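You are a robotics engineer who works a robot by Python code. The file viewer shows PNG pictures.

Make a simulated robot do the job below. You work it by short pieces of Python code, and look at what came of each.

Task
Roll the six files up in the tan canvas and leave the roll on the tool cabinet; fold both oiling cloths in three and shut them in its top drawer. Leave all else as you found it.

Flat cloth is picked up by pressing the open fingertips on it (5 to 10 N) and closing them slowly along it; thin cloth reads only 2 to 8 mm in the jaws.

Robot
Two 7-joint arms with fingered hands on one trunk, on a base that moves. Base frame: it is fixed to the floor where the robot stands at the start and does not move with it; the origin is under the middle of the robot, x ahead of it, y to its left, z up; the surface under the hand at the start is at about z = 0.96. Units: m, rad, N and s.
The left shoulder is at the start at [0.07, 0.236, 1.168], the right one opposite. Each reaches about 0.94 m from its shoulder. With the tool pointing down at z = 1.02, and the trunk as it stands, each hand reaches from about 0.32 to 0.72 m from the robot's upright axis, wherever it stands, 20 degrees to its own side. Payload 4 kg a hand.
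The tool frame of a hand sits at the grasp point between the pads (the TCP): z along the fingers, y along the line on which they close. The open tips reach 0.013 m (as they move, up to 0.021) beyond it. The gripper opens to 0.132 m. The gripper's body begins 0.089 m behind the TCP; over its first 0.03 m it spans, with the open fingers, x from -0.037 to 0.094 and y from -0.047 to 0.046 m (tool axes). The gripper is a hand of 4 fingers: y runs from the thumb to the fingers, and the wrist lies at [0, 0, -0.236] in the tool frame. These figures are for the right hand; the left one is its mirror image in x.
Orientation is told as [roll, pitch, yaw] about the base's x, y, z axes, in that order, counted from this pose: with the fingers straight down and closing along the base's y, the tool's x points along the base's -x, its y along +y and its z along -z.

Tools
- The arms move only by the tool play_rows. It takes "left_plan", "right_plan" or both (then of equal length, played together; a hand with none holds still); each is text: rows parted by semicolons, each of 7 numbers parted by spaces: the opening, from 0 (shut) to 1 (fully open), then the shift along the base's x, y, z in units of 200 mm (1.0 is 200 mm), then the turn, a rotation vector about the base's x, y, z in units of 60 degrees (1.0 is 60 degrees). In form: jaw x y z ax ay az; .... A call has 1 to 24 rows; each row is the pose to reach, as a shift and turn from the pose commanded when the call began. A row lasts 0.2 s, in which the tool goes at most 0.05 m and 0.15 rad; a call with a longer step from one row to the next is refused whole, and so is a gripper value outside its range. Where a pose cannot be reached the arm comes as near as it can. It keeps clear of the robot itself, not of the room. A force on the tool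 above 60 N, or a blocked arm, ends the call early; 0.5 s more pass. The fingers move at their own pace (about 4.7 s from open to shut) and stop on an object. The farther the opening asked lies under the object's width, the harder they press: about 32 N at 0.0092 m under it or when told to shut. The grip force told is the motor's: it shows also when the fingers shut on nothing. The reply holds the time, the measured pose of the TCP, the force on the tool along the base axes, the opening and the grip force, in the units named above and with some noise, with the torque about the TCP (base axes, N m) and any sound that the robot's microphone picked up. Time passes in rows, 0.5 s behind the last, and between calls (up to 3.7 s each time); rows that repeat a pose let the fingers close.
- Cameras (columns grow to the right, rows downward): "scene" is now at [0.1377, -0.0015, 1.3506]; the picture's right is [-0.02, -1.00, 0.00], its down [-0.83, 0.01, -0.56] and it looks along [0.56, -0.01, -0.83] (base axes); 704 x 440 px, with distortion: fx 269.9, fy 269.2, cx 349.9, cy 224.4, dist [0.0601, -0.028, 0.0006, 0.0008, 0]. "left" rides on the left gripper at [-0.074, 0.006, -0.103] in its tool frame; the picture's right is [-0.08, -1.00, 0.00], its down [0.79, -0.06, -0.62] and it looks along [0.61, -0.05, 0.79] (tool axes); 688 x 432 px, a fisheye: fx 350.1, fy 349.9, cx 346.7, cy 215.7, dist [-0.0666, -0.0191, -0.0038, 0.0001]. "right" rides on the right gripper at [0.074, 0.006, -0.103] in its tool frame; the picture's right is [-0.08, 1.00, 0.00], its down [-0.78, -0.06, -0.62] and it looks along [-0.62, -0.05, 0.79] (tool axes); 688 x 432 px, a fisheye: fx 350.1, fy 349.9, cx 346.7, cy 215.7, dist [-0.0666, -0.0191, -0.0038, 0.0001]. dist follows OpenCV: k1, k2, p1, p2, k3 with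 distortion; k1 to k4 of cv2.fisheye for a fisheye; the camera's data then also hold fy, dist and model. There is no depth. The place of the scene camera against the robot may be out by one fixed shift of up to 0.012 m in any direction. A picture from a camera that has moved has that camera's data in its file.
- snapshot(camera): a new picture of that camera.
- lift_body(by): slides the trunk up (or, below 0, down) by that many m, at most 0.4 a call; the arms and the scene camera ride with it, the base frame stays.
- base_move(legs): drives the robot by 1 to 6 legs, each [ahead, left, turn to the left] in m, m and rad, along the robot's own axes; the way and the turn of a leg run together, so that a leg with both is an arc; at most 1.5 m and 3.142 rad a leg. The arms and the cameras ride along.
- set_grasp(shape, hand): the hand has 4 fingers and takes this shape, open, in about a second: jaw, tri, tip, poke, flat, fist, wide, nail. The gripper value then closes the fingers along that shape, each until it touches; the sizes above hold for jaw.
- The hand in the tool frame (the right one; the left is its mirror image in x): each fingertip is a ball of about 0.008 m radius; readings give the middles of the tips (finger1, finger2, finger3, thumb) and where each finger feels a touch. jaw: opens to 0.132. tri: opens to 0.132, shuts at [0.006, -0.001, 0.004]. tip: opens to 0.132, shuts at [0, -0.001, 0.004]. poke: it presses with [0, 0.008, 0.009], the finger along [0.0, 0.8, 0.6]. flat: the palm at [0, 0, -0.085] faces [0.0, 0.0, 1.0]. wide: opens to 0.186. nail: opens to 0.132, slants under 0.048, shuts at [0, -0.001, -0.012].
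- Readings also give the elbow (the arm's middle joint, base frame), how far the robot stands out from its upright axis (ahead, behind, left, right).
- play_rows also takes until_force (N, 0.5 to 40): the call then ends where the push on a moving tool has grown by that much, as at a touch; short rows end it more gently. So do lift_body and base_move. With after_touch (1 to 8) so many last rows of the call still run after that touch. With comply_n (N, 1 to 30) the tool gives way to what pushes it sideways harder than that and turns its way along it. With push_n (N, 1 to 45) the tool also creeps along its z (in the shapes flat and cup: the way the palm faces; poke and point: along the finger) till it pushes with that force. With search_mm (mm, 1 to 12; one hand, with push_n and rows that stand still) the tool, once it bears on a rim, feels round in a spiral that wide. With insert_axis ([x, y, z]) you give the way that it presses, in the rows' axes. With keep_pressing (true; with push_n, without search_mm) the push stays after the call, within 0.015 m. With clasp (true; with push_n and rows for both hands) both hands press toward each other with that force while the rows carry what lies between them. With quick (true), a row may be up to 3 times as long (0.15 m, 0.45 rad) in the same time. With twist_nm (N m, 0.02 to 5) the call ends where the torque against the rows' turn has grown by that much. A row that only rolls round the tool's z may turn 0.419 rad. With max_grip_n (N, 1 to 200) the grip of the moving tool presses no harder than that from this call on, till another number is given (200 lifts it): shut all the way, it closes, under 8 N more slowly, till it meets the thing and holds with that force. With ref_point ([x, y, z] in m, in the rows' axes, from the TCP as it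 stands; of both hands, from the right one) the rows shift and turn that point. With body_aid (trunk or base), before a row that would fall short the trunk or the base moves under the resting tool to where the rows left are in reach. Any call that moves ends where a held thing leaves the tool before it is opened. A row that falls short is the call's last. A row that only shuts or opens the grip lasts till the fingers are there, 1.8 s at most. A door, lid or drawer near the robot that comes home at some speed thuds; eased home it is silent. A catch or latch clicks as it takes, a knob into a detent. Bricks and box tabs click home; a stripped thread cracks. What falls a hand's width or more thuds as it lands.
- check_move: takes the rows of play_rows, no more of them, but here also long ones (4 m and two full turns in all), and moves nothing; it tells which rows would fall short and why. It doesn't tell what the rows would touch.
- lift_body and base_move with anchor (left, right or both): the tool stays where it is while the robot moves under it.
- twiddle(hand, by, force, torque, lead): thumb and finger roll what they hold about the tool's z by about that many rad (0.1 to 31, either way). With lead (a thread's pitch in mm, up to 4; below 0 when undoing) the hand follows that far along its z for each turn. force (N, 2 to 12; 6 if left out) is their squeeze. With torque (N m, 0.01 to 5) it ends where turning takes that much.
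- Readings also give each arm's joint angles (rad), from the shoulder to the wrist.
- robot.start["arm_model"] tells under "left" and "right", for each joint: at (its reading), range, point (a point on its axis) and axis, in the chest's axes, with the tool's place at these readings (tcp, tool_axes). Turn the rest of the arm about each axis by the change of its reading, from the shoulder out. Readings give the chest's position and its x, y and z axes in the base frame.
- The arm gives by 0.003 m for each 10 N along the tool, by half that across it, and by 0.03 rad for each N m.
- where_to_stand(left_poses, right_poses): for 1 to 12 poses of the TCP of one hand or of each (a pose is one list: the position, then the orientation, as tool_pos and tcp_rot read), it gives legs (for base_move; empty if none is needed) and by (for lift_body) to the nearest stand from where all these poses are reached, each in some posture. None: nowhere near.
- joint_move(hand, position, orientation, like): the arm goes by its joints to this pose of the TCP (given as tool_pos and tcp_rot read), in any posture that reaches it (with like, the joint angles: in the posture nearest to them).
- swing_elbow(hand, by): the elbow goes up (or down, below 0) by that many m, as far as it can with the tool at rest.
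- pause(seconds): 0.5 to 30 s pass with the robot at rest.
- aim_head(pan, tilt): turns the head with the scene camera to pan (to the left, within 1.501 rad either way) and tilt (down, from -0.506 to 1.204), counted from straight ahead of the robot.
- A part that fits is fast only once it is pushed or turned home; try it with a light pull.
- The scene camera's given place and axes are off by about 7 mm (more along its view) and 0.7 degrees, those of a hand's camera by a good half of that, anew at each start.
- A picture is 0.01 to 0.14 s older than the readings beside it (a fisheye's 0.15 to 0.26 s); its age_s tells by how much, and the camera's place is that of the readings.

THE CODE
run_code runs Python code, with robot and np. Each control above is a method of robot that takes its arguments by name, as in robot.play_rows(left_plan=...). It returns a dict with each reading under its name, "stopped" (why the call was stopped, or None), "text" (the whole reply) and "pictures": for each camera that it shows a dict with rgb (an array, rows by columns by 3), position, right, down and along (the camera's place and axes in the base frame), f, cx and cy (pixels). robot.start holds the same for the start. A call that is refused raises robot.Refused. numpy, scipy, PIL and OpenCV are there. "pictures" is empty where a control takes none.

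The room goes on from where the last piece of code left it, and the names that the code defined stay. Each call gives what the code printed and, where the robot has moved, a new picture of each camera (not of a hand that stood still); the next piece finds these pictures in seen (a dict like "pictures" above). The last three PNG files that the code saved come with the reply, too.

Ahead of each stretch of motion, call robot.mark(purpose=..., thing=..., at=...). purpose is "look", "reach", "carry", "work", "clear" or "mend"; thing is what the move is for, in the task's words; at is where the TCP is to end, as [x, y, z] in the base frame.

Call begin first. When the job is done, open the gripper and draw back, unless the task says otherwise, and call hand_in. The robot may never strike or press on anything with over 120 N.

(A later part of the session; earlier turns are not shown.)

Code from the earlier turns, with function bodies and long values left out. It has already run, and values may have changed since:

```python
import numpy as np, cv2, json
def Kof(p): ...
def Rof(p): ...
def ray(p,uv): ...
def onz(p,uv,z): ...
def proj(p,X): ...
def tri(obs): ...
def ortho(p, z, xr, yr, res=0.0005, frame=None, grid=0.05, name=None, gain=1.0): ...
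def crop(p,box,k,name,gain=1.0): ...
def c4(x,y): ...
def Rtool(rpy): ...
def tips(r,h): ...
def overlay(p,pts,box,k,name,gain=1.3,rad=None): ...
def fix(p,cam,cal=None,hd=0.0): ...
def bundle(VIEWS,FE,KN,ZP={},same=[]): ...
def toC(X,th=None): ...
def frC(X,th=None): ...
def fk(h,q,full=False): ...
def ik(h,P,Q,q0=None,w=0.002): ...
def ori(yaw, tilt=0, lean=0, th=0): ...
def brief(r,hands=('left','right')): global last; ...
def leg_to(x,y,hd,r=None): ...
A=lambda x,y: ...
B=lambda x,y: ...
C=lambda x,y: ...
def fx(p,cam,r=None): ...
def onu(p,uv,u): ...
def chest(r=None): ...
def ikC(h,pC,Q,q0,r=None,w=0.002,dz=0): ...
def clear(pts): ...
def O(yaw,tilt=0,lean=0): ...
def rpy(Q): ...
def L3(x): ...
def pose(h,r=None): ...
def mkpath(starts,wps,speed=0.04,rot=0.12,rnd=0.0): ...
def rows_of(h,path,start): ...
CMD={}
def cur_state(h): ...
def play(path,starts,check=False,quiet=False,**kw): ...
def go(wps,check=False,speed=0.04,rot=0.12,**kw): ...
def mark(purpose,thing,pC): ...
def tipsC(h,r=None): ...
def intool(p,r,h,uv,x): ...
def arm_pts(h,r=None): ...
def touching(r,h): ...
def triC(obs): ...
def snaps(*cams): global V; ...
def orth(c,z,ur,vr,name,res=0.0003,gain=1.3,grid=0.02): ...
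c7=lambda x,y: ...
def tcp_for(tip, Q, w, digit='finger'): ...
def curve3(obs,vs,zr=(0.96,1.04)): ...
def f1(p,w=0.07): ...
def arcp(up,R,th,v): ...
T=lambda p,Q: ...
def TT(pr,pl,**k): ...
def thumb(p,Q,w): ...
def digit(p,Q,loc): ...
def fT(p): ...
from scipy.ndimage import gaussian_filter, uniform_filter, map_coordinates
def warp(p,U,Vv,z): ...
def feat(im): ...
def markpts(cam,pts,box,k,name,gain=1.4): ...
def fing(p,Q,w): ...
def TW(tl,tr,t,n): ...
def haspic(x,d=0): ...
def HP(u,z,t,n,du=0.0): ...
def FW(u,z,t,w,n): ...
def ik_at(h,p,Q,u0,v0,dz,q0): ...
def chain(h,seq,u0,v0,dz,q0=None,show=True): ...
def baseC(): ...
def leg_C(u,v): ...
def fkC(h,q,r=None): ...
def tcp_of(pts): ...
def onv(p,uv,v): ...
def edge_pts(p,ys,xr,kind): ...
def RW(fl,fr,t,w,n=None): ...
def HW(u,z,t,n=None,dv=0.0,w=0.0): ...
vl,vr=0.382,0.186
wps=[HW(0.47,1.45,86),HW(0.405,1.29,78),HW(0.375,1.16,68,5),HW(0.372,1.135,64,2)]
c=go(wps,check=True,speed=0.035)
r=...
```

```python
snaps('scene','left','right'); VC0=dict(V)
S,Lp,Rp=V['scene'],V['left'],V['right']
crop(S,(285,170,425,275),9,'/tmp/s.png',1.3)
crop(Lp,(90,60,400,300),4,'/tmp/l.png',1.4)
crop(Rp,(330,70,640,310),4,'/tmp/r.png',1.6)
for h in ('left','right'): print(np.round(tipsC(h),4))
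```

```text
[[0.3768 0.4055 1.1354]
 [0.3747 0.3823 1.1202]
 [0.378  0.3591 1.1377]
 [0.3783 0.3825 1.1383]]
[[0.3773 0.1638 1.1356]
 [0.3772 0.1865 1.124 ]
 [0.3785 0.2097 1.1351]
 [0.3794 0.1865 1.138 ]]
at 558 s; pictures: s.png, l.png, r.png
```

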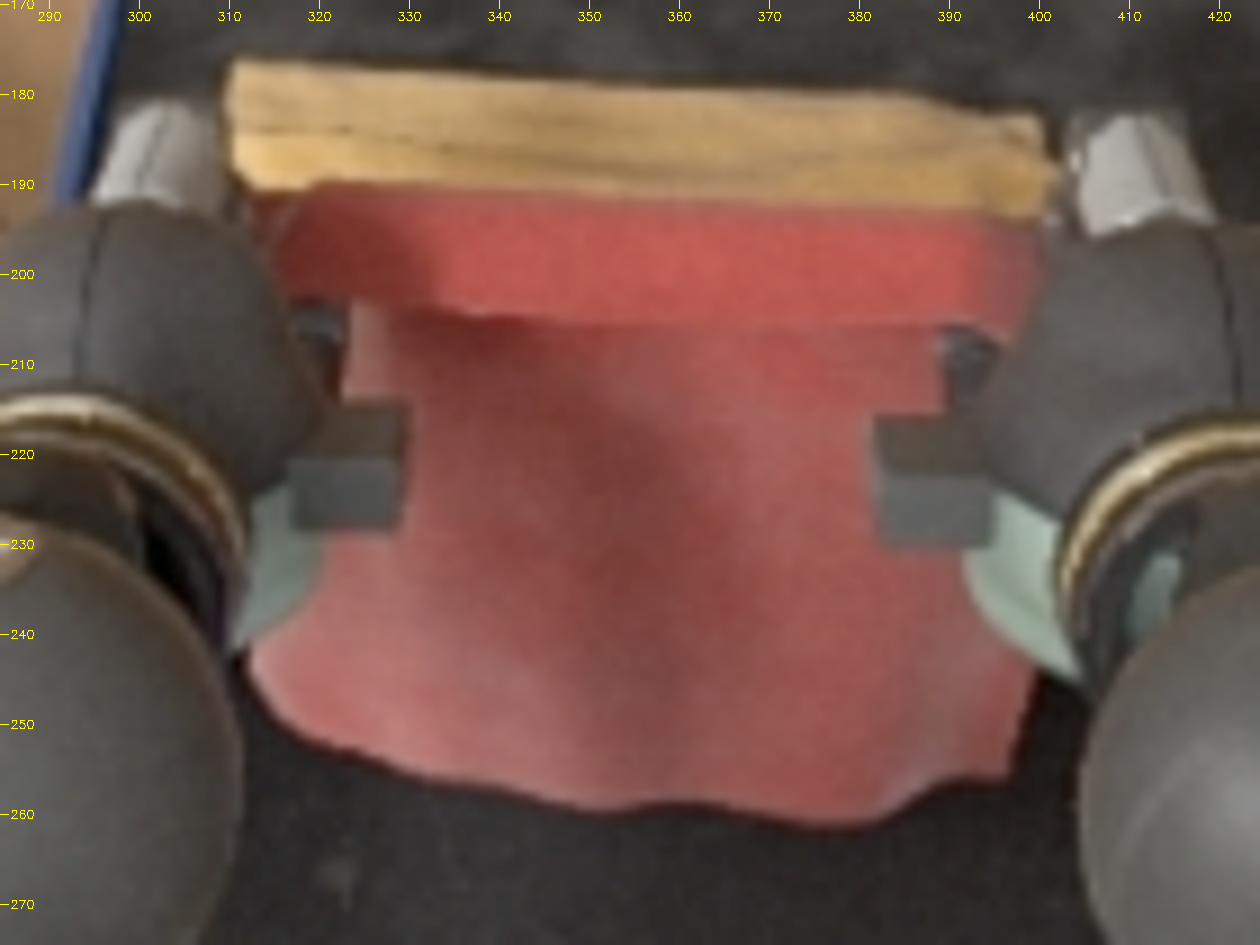

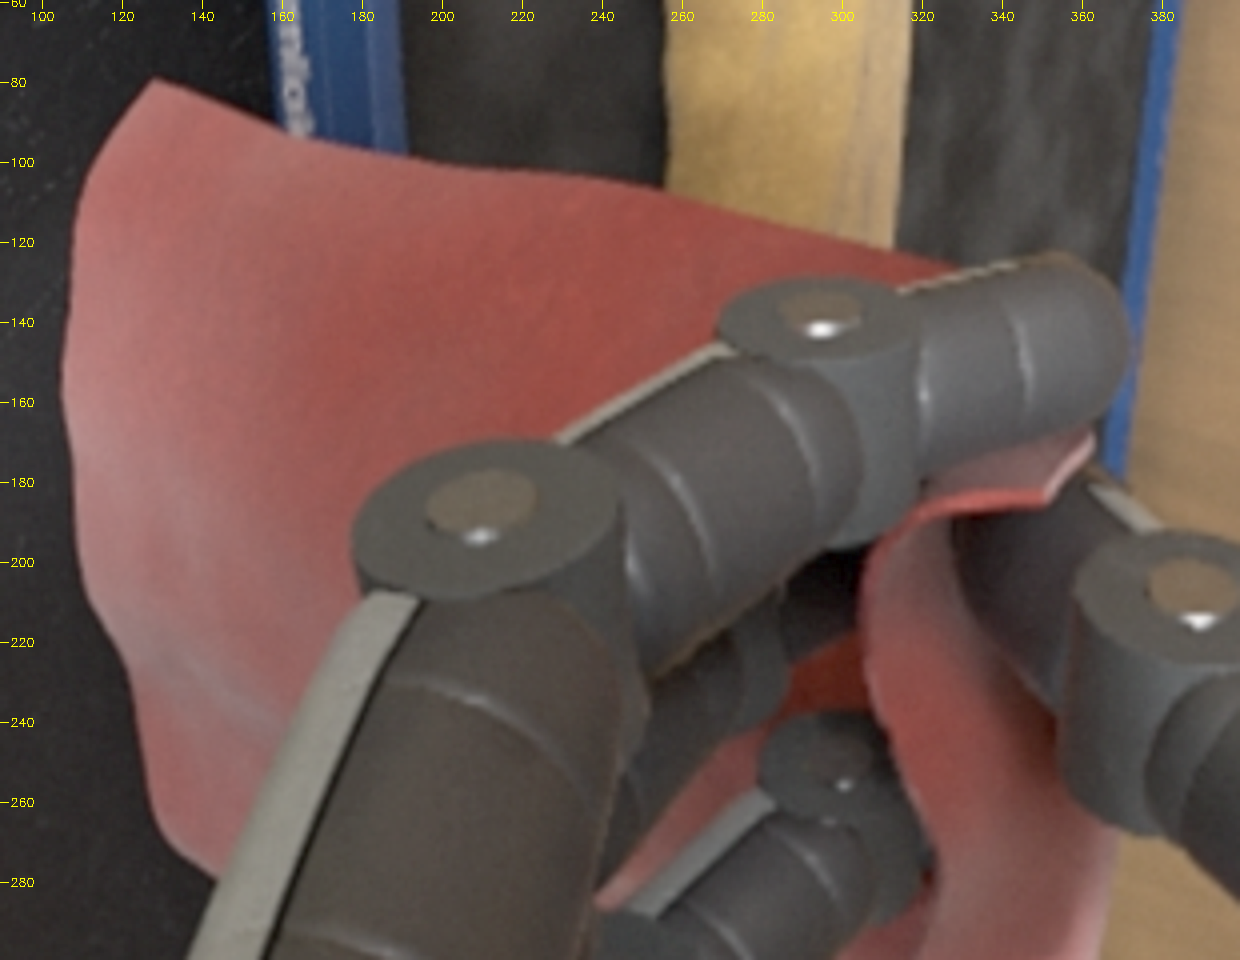

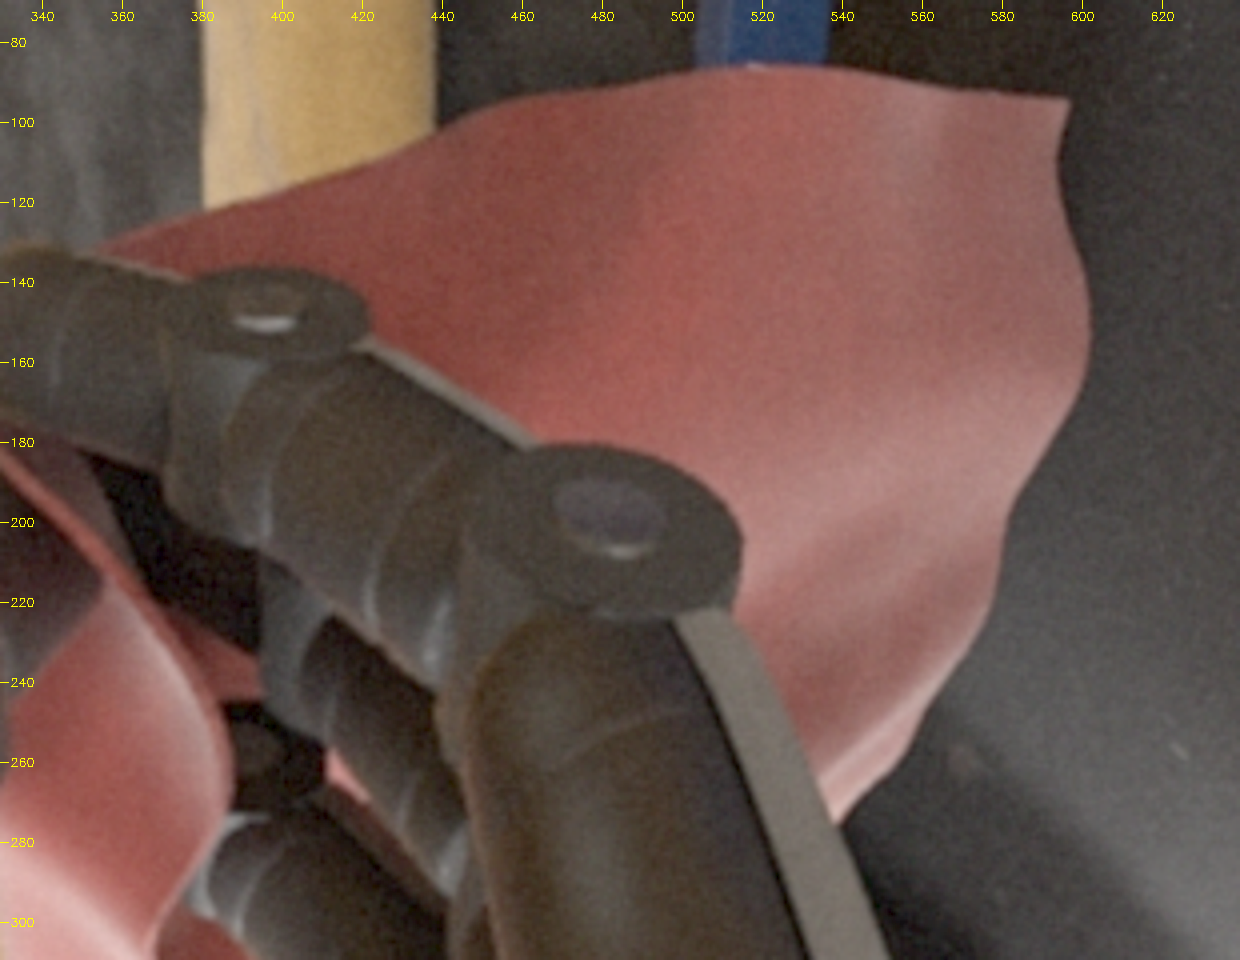

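```python
print('BR',triC([(S,(396.7,256)),(Rp,(597,94.5))]))
print('BL',triC([(S,(311.5,243)),(Lp,(128,79))]))
for uv in ((320,252),(335,256.5),(350,259.5),(362,258.5),(378,261.5),(390,256)):
    print(uv,np.round(toC(onz(S,uv,0.885)),3))
for uv in ((355,205.5),(355,191.5)):
    print(uv,[np.round(toC(onz(S,uv,z)),3).tolist() for z in (1.125,1.135,1.145)])
```

```text
BR (array([0.3867, 0.1679, 0.9079]), [0.0014, 0.0014])
BL (array([0.4076, 0.403 , 0.9329]), [0.0012, 0.0012])
(320, 252) [0.412 0.384 0.885]
(335, 256.5) [0.398 0.339 0.885]
(350, 259.5) [0.389 0.297 0.885]
(362, 258.5) [0.393 0.263 0.885]
(378, 261.5) [0.384 0.218 0.885]
(390, 256) [0.403 0.183 0.885]
(355, 205.5) [[0.368, 0.286, 1.125], [0.358, 0.286, 1.135], [0.348, 0.286, 1.145]]
(355, 191.5) [[0.41, 0.287, 1.125], [0.4, 0.287, 1.135], [0.389, 0.287, 1.145]]
at 558 s; pictures: none, as the robot has not moved
```

```python
def redmask(p):
    im=gaussian_filter(p['rgb'].astype(float),(0.7,0.7,0)); R_,G_,B_=im[...,0],im[...,1],im[...,2]
    return ((R_-G_)>14)&((G_-B_)<0.35*(R_-G_))
def hull_edge(S,uvs,cams,maskf,zs):
    ms=[maskf(c) for c in cams]
    for uv in uvs:
        res=[]
        for c,m in zip(cams,ms):
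            ins=[]
            for z in zs:
                px=np.squeeze(proj(c,onz(S,uv,z))); x,y=int(round(px[0])),int(round(px[1]))
                ins.append(0<=x<m.shape[1] and 0<=y<m.shape[0] and m[y,x])
            ins=np.array(ins); idx=np.where(ins)[0]
            res.append((round(zs[idx[0]],3),round(zs[idx[-1]],3)) if len(idx) else None)
        print(uv,res)
hull_edge(S,((312,244),(320,252),(335,256.5),(350,259.5),(362,258.5),(378,261.5),(390,256),(396,256)),[Lp,Rp],redmask,np.arange(0.85,0.96,0.001))
pts=[toC(onz(S,uv,z)) for uv in ((312,244),(320,252),(335,256.5),(350,259.5),(362,258.5),(378,261.5),(390,256)) for z in (0.88,0.90,0.92)]
markpts('left',pts,(60,60,260,300),4,'/tmp/l.png'); markpts('right',pts,(480,70,660,310),4,'/tmp/r.png')
```

```text
(312, 244) [(np.float64(0.926), np.float64(0.959)), None]
(320, 252) [(np.float64(0.889), np.float64(0.929)), (np.float64(0.85), np.float64(0.9))]
(335, 256.5) [(np.float64(0.85), np.float64(0.915)), (np.float64(0.85), np.float64(0.916))]
(350, 259.5) [(np.float64(0.85), np.float64(0.912)), (np.float64(0.85), np.float64(0.91))]
(362, 258.5) [(np.float64(0.85), np.float64(0.924)), (np.float64(0.85), np.float64(0.919))]
(378, 261.5) [(np.float64(0.85), np.float64(0.911)), (np.float64(0.85), np.float64(0.914))]
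(390, 256) [(np.float64(0.85), np.float64(0.891)), (np.float64(0.867), np.float64(0.959))]
(396, 256) [(np.float64(0.85), np.float64(0.86)), (np.float64(0.901), np.float64(0.915))]
at 558 s; pictures: l.png, r.png
```

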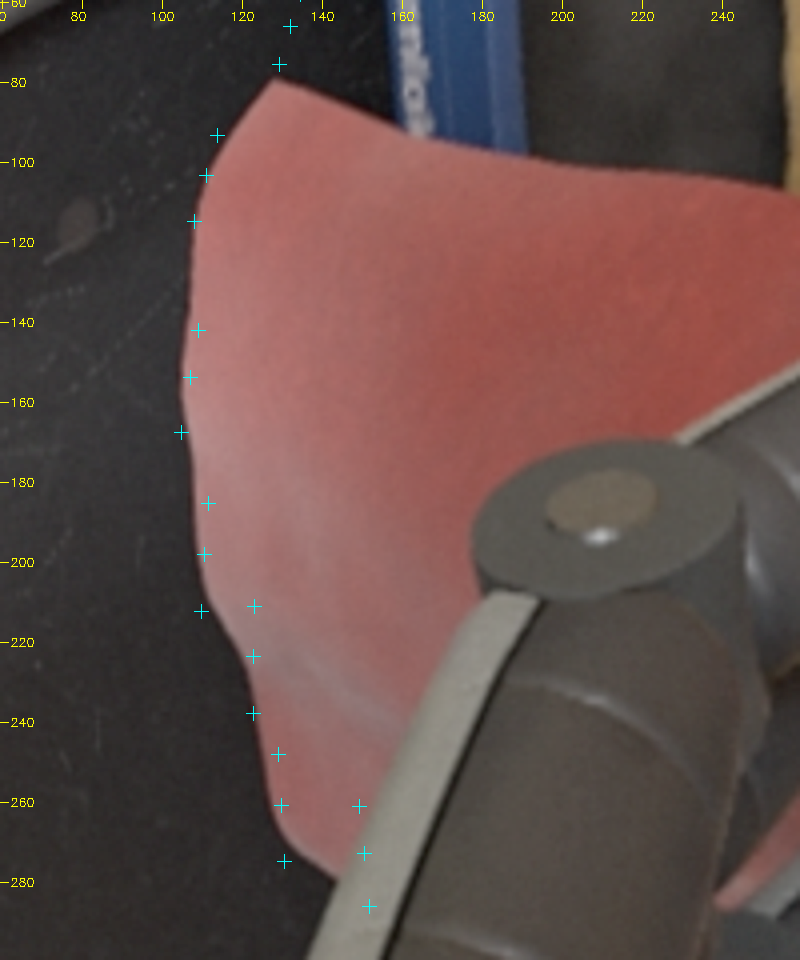

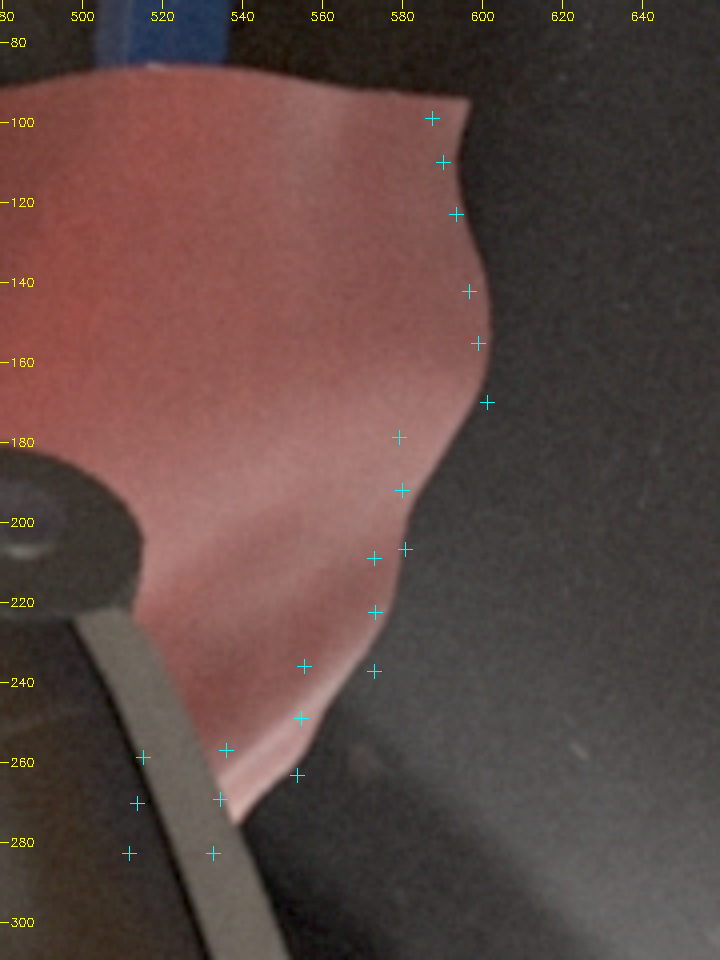

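```python
wps=[HW(0.385,1.10,61,2),HW(0.382,1.080,59,2),HW(0.352,1.062,57,4),HW(0.290,0.997,50,8)]
c=go(wps,check=True)
if 'every row is in reach' in c['text']:
    mark('work','red oiling cloth',wps[-1]['right'][0])
    r=go(wps)
    snaps('scene','left','right'); VC1=dict(V)
    S,Lp,Rp=V['scene'],V['left'],V['right']
    crop(S,(275,215,425,345),8,'/tmp/s.png',1.5)
    crop(Lp,(60,0,460,432),3,'/tmp/l.png',1.5)
    crop(Rp,(240,0,640,432),3,'/tmp/r.png',1.9)
```

```text
16 rows; every row is in reach
left fingertips at the last pose, as now bent (base frame): [[0.386, 0.32, 0.996], [0.375, 0.299, 0.982], [0.376, 0.275, 0.997], [0.383, 0.297, 0.997]]
right fingertips at the last pose, as now bent (base frame): [[0.326, 0.086, 0.996], [0.329, 0.109, 0.985], [0.338, 0.13, 0.996], [0.335, 0.107, 0.999]]
t 562.2 stopped: None base [-0.1008, 0.3179, -0.249] chest z 1.3511
  left C [0.2913 0.382  0.9962] rot [-0.874, -0.003, 1.318] F [ 0.3 -0.8  1.2] w 0.0 gf 9.2 q [0.899, 0.775, -1.607, 2.368, -0.187, -1.592, -1.363]
  right C [0.2909 0.1863 0.9966] rot [-0.869, 0.002, 1.321] F [0.4 1.  0.4] w 0.0 gf 9.1 q [0.885, 0.771, -1.597, 2.368, -0.164, -1.6, -1.389]
   > left joints allow a turn about the tool's z of: [1.745, -4.712]
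   > right joints allow a turn about the tool's z of: [4.712, -1.745]
   > stops so far: 1, the hardest at 90 N
at 562 s; pictures: scene, right, left, s.png, l.png, r.png
```

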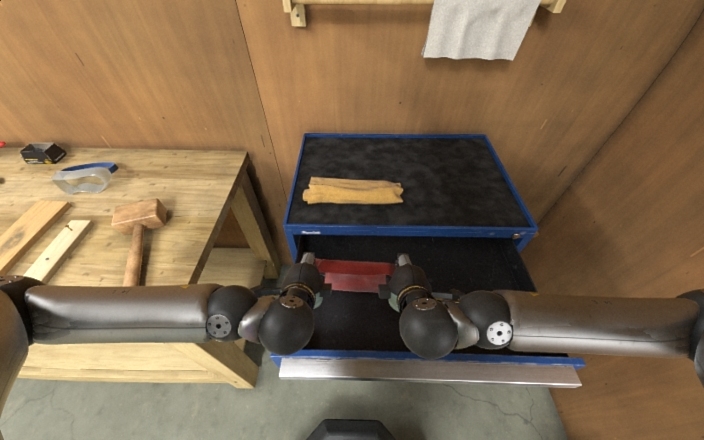

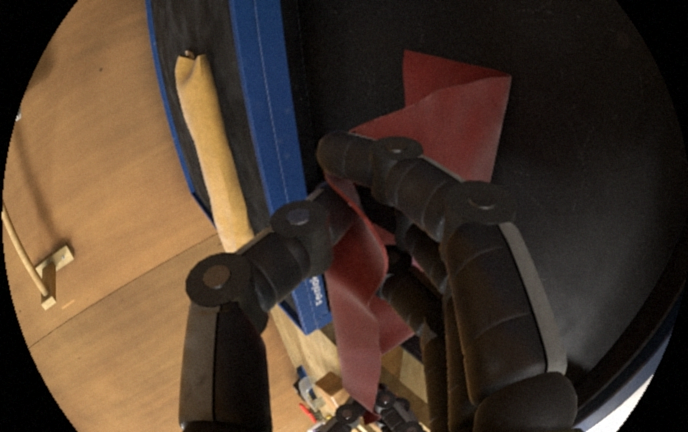

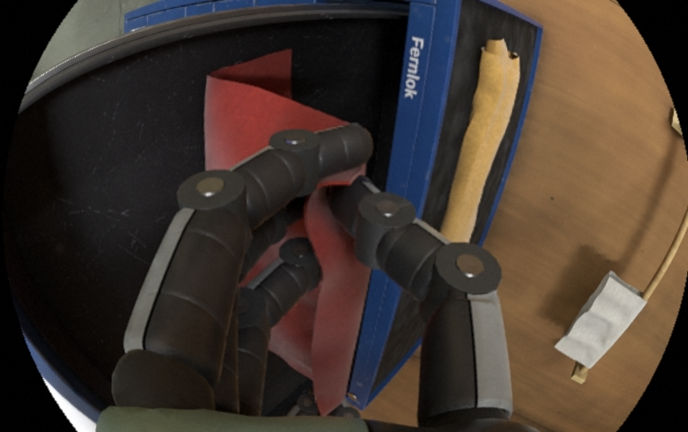

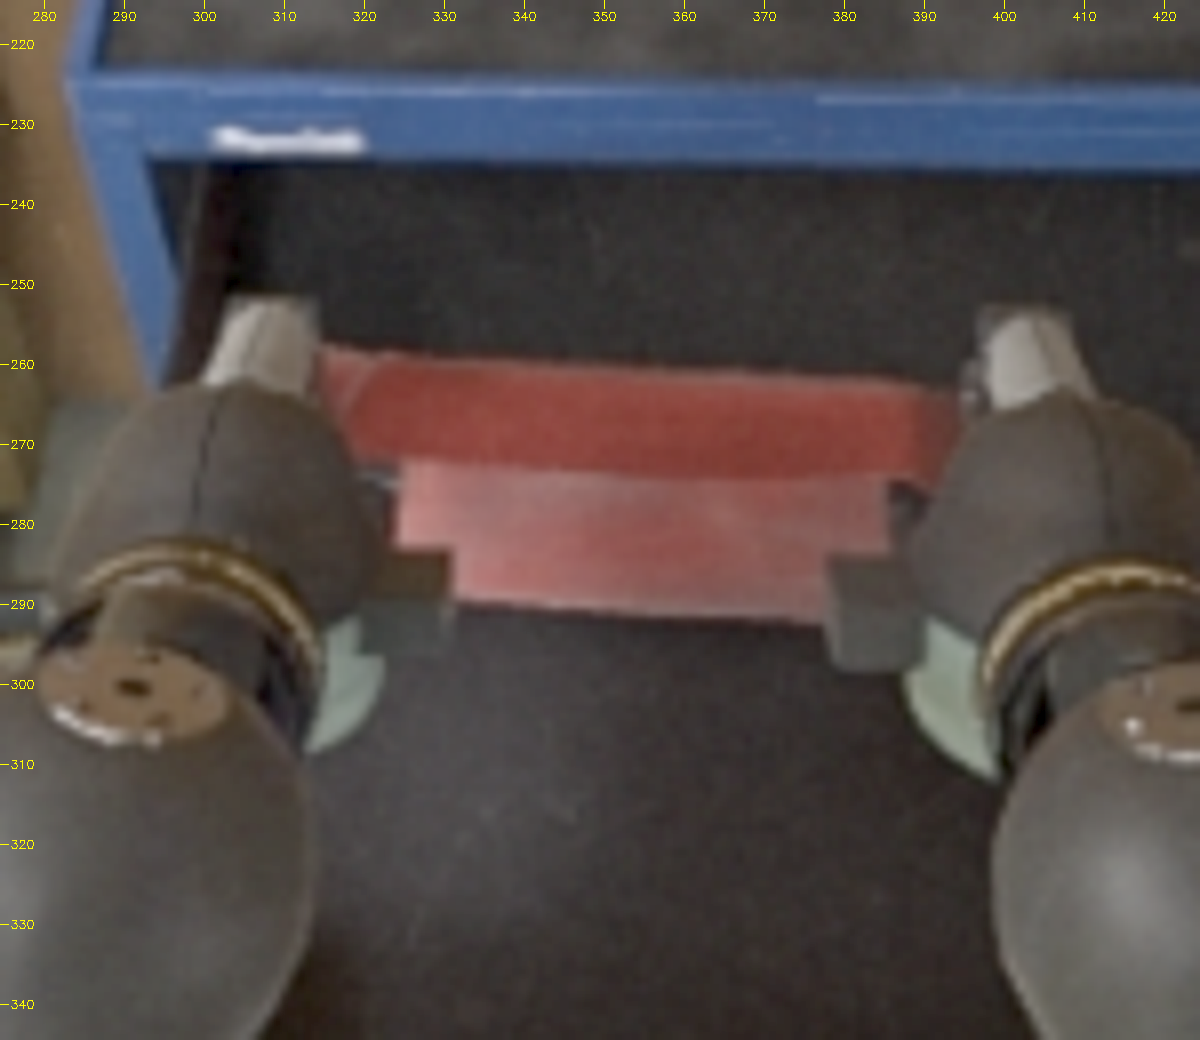

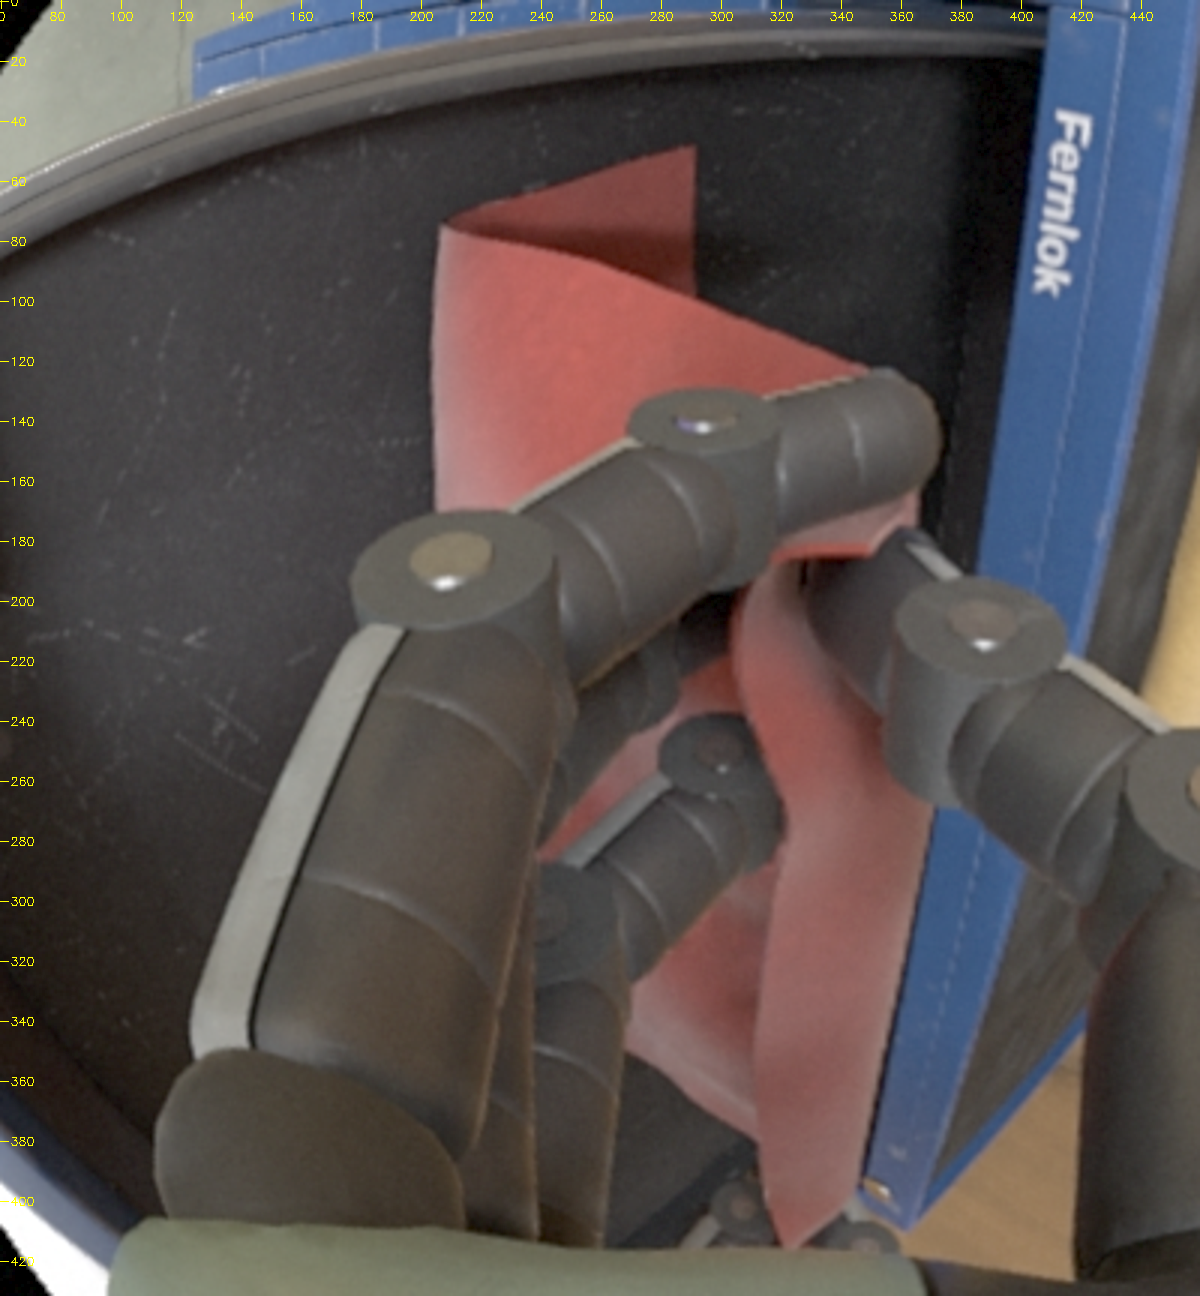

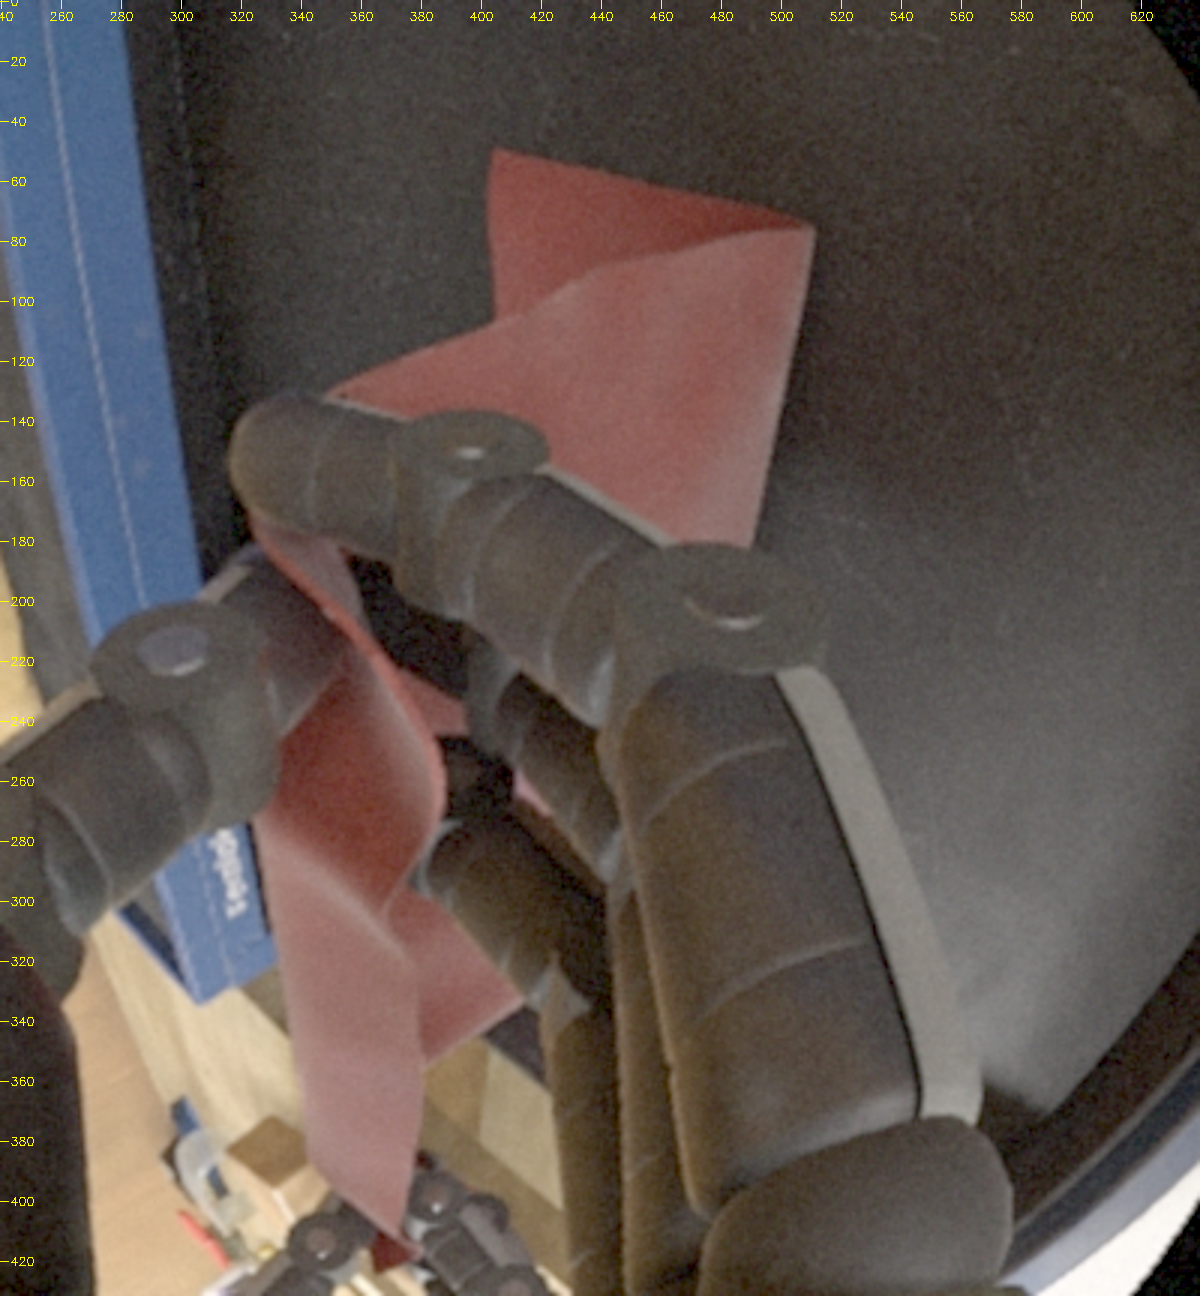

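```python
print('L corner',np.round(toC(onz(Lp,(291.5,48),0.853)),4),'L bend',[np.round(toC(onz(Lp,(206,75),z)),4).tolist() for z in (0.855,0.862,0.87)])
print('R corner',np.round(toC(onz(Rp,(404.5,49.5),0.853)),4),'R bend',[np.round(toC(onz(Rp,(511,76),z)),4).tolist() for z in (0.855,0.862,0.87)])
print('S bend',[np.round(toC(onz(S,(355,291),z)),4).tolist() for z in (0.855,0.862,0.87)])
for uv in ((355,274.5),(355,260.5)):
    print(uv,[np.round(toC(onz(S,uv,z)),3).tolist() for z in (0.985,0.995,1.005,1.015)])
for h in ('left','right'): print(np.round(tipsC(h),4))
```

```text
L corner [0.395  0.4076 0.853 ] L bend [[0.3161, 0.4018, 0.855], [0.3125, 0.4037, 0.862], [0.3083, 0.4058, 0.87]]
R corner [0.3897 0.1591 0.853 ] R bend [[0.297, 0.159, 0.855], [0.2941, 0.1573, 0.862], [0.2907, 0.1552, 0.87]]
S bend [[0.3077, 0.2815, 0.855], [0.3043, 0.2816, 0.862], [0.3003, 0.2817, 0.87]]
(355, 274.5) [[0.284, 0.283, 0.985], [0.278, 0.284, 0.995], [0.272, 0.284, 1.005], [0.267, 0.284, 1.015]]
(355, 260.5) [[0.321, 0.284, 0.985], [0.315, 0.284, 0.995], [0.309, 0.284, 1.005], [0.302, 0.284, 1.015]]
[[0.2948 0.4053 0.9958]
 [0.289  0.3821 0.9814]
 [0.2963 0.3589 0.9976]
 [0.2968 0.3823 0.9981]]
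[[0.295  0.1634 0.997 ]
 [0.2921 0.1861 0.9858]
 [0.2962 0.2093 0.9962]
 [0.2976 0.1861 0.9988]]
at 562 s; pictures: none, as the robot has not moved
```

```python
def HW2(l,r_,t,n,w=0.0):
    return dict(left=(np.array([l[0],vl,l[1]]),O(90,t),w),right=(np.array([r_[0],vr,r_[1]]),O(90,t),w),n=n)
wps=[HW2((0.296,0.982),(0.306,0.989),49,2),HW2((0.335,0.948),(0.336,0.953),45,4),HW2((0.379,0.907),(0.374,0.910),41,5)]
c=go(wps,check=True)
if 'every row is in reach' in c['text']:
    mark('work','red oiling cloth',wps[-1]['right'][0])
    r=go(wps)
    snaps('scene','left','right'); VC2=dict(V)
    S,Lp,Rp=V['scene'],V['left'],V['right']
    crop(S,(275,215,425,345),8,'/tmp/s.png',1.5)
    crop(Lp,(60,0,460,432),3,'/tmp/l.png',1.8)
    crop(Rp,(240,0,640,432),3,'/tmp/r.png',2.2)
```

```text
11 rows; every row is in reach
left fingertips at the last pose, as now bent (base frame): [[0.472, 0.298, 0.905], [0.459, 0.277, 0.892], [0.462, 0.253, 0.906], [0.469, 0.275, 0.906]]
right fingertips at the last pose, as now bent (base frame): [[0.407, 0.065, 0.909], [0.409, 0.088, 0.898], [0.42, 0.109, 0.909], [0.417, 0.086, 0.911]]
t 564.9 stopped: None base [-0.1008, 0.3179, -0.249] chest z 1.3503
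  left C [0.3804 0.3818 0.9055] rot [-0.719, -0.002, 1.318] F [ 0.  -0.5  1.2] w 0.0 gf 9.0 q [0.449, 0.593, -1.025, 1.962, -0.192, -1.311, -1.838]
  right C [0.3748 0.1862 0.9093] rot [-0.714, 0.004, 1.321] F [-0.2  0.7  0.3] w 0.0 gf 9.3 q [0.415, 0.583, -1.005, 1.986, -0.134, -1.34, -1.906]
   > left joints allow a turn about the tool's z of: [3.142, -3.491]
   > right joints allow a turn about the tool's z of: [3.491, -3.142]
   > stops so far: 1, the hardest at 90 N
at 565 s; pictures: scene, right, left, s.png, l.png, r.png
```

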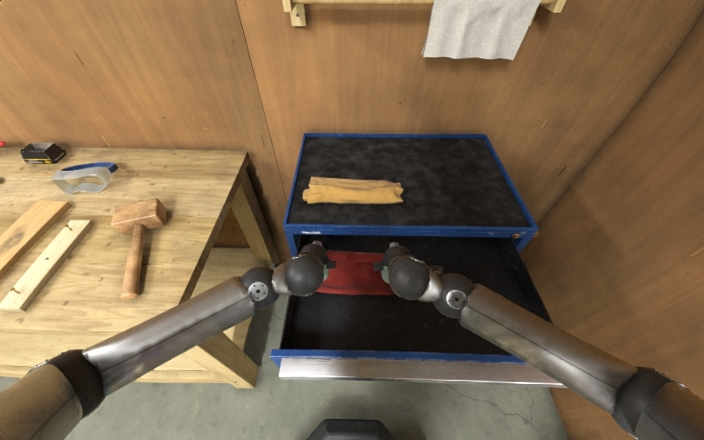

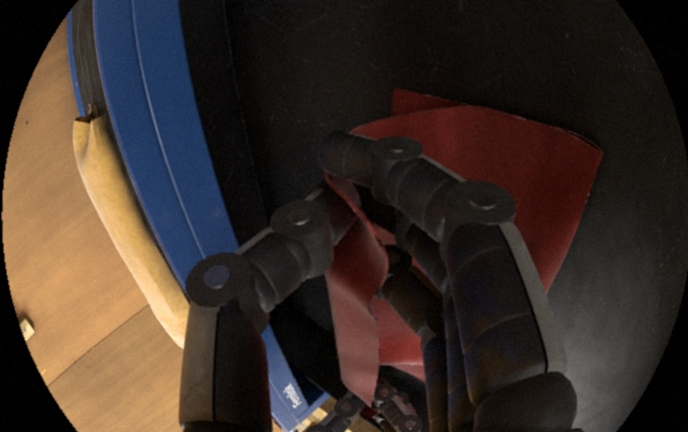

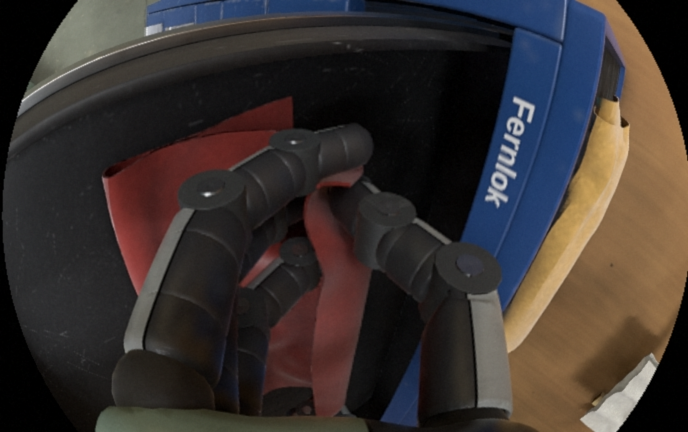

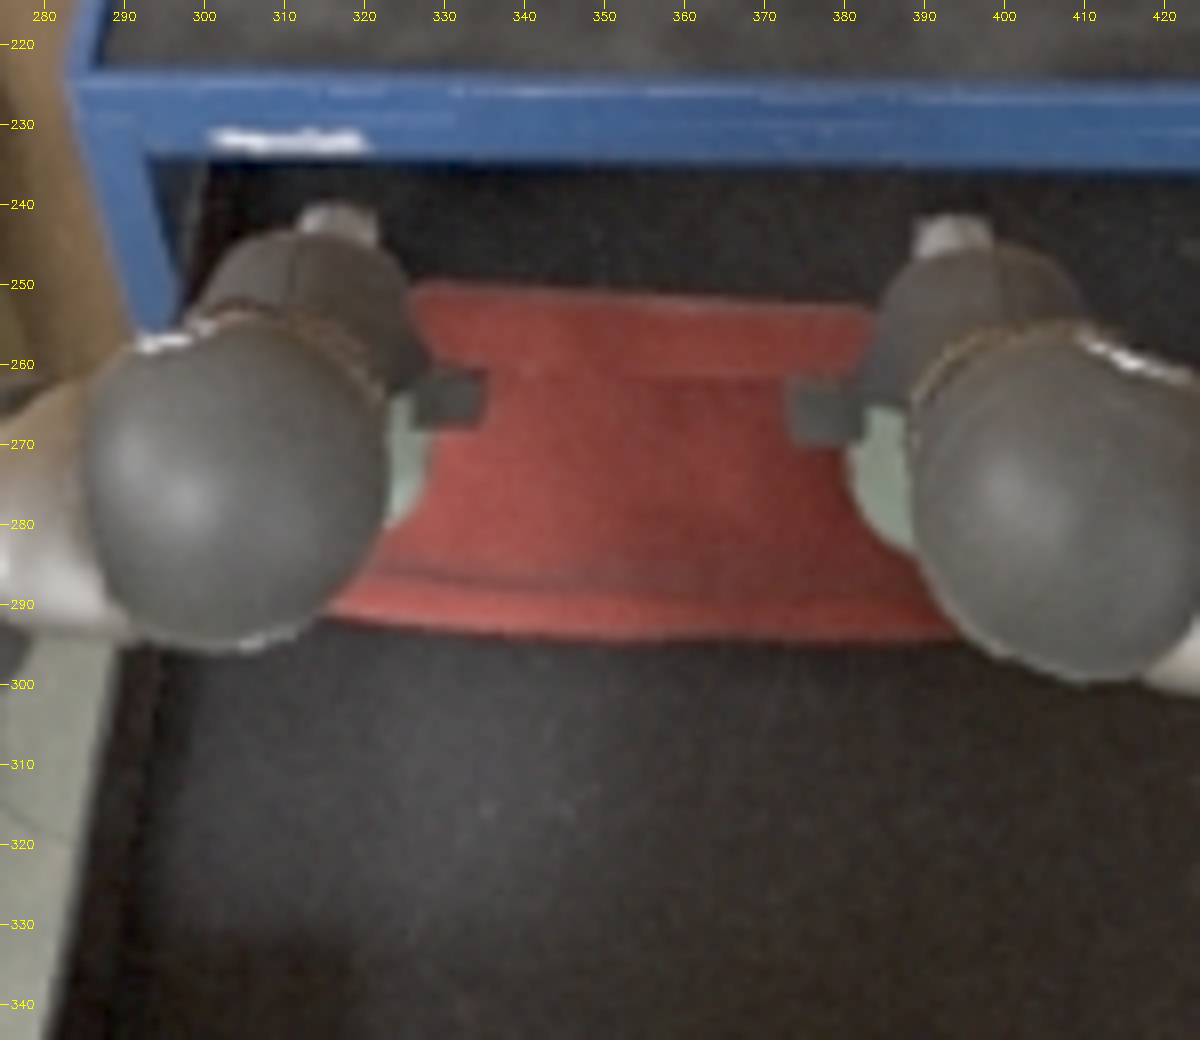

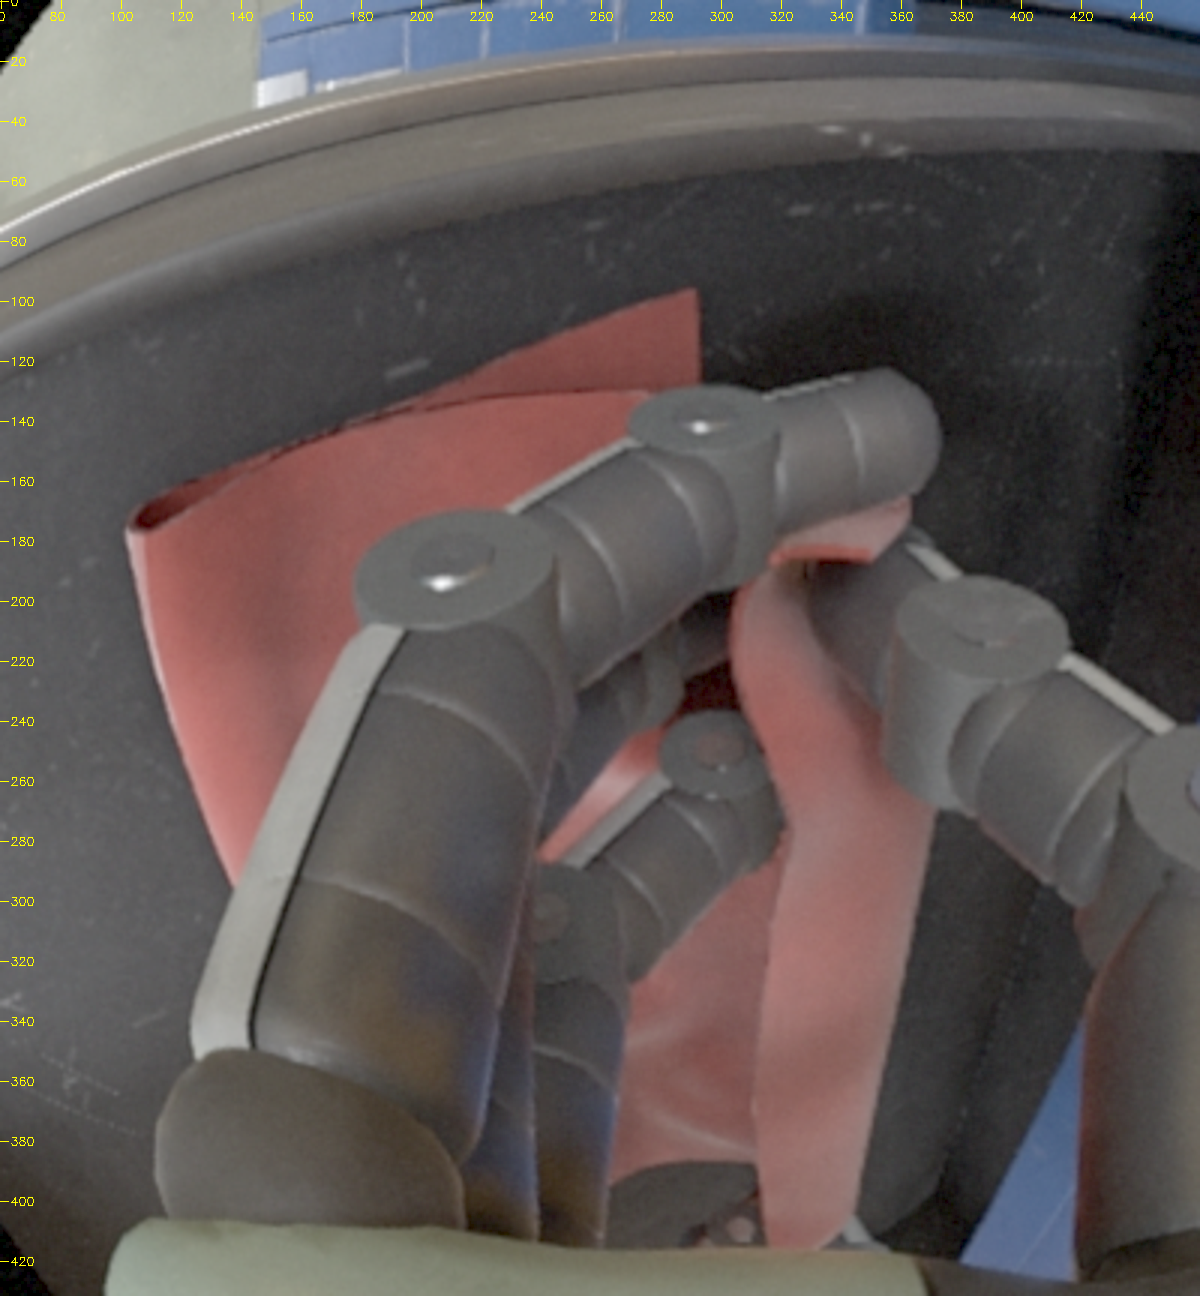

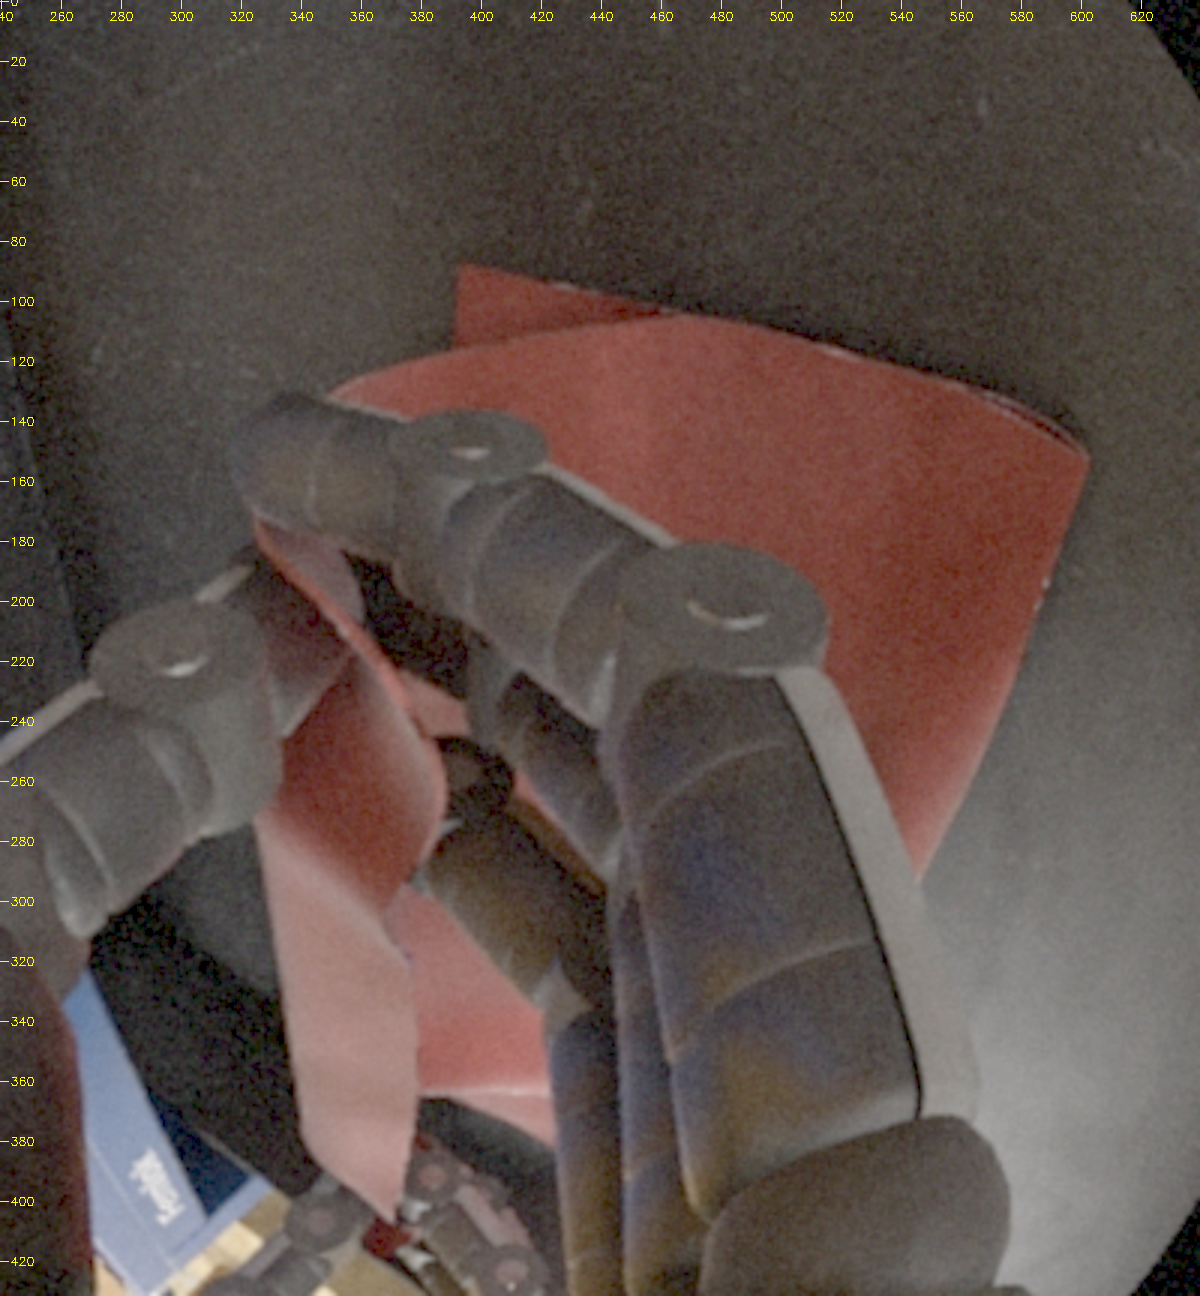

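```python
print('L corner',np.round(toC(onz(Lp,(291.5,96),0.853)),4),'L fold',[np.round(toC(onz(Lp,(102,176),z)),4).tolist() for z in (0.855,0.86)])
print('R corner',np.round(toC(onz(Rp,(393,88),0.853)),4),'R fold',[np.round(toC(onz(Rp,(603,152),z)),4).tolist() for z in (0.855,0.86)])
print('S fold',[np.round(toC(onz(S,uv,0.857)),4).tolist() for uv in ((320,292),(355,294.5),(390,294.5))])
for uv in ((355,261.5),(355,251.5)):
    print(uv,[np.round(toC(onz(S,uv,z)),3).tolist() for z in (0.885,0.895,0.905,0.915,0.925)])
# side edge of 2nd layer
print('R side',[np.round(toC(onz(Rp,uv,0.857)),3).tolist() for uv in ((560,130),(500,109),(470,104),(430,109),(390,117),(360,126))])
print('L side',[np.round(toC(onz(Lp,uv,0.857)),3).tolist() for uv in ((140,157),(200,136),(240,130),(275,130))])
for h in ('left','right'): print(np.round(tipsC(h),4))
```

```text
L corner [0.3934 0.4057 0.853 ] L fold [[0.3017, 0.3984, 0.855], [0.302, 0.4007, 0.86]]
R corner [0.3936 0.1568 0.853 ] R fold [[0.2937, 0.1553, 0.855], [0.2942, 0.1534, 0.86]]
S fold [[0.3016, 0.3755, 0.857], [0.2962, 0.2815, 0.857], [0.2984, 0.1882, 0.857]]
(355, 261.5) [[0.382, 0.282, 0.885], [0.375, 0.283, 0.895], [0.369, 0.283, 0.905], [0.363, 0.283, 0.915], [0.356, 0.283, 0.925]]
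(355, 251.5) [[0.416, 0.283, 0.885], [0.409, 0.283, 0.895], [0.402, 0.283, 0.905], [0.395, 0.283, 0.915], [0.388, 0.283, 0.925]]
R side [[0.314, 0.153, 0.857], [0.34, 0.153, 0.857], [0.353, 0.154, 0.857], [0.372, 0.161, 0.857], [0.393, 0.17, 0.857], [0.412, 0.18, 0.857]]
L side [[0.32, 0.401, 0.857], [0.346, 0.4, 0.857], [0.365, 0.397, 0.857], [0.382, 0.393, 0.857]]
[[0.3838 0.4051 0.9045]
 [0.3759 0.382  0.8913]
 [0.3855 0.3587 0.9061]
 [0.3862 0.3821 0.9065]]
[[0.3789 0.1633 0.9091]
 [0.3743 0.186  0.8984]
 [0.3799 0.2092 0.9081]
 [0.3817 0.186  0.9104]]
at 565 s; pictures: none, as the robot has not moved
```

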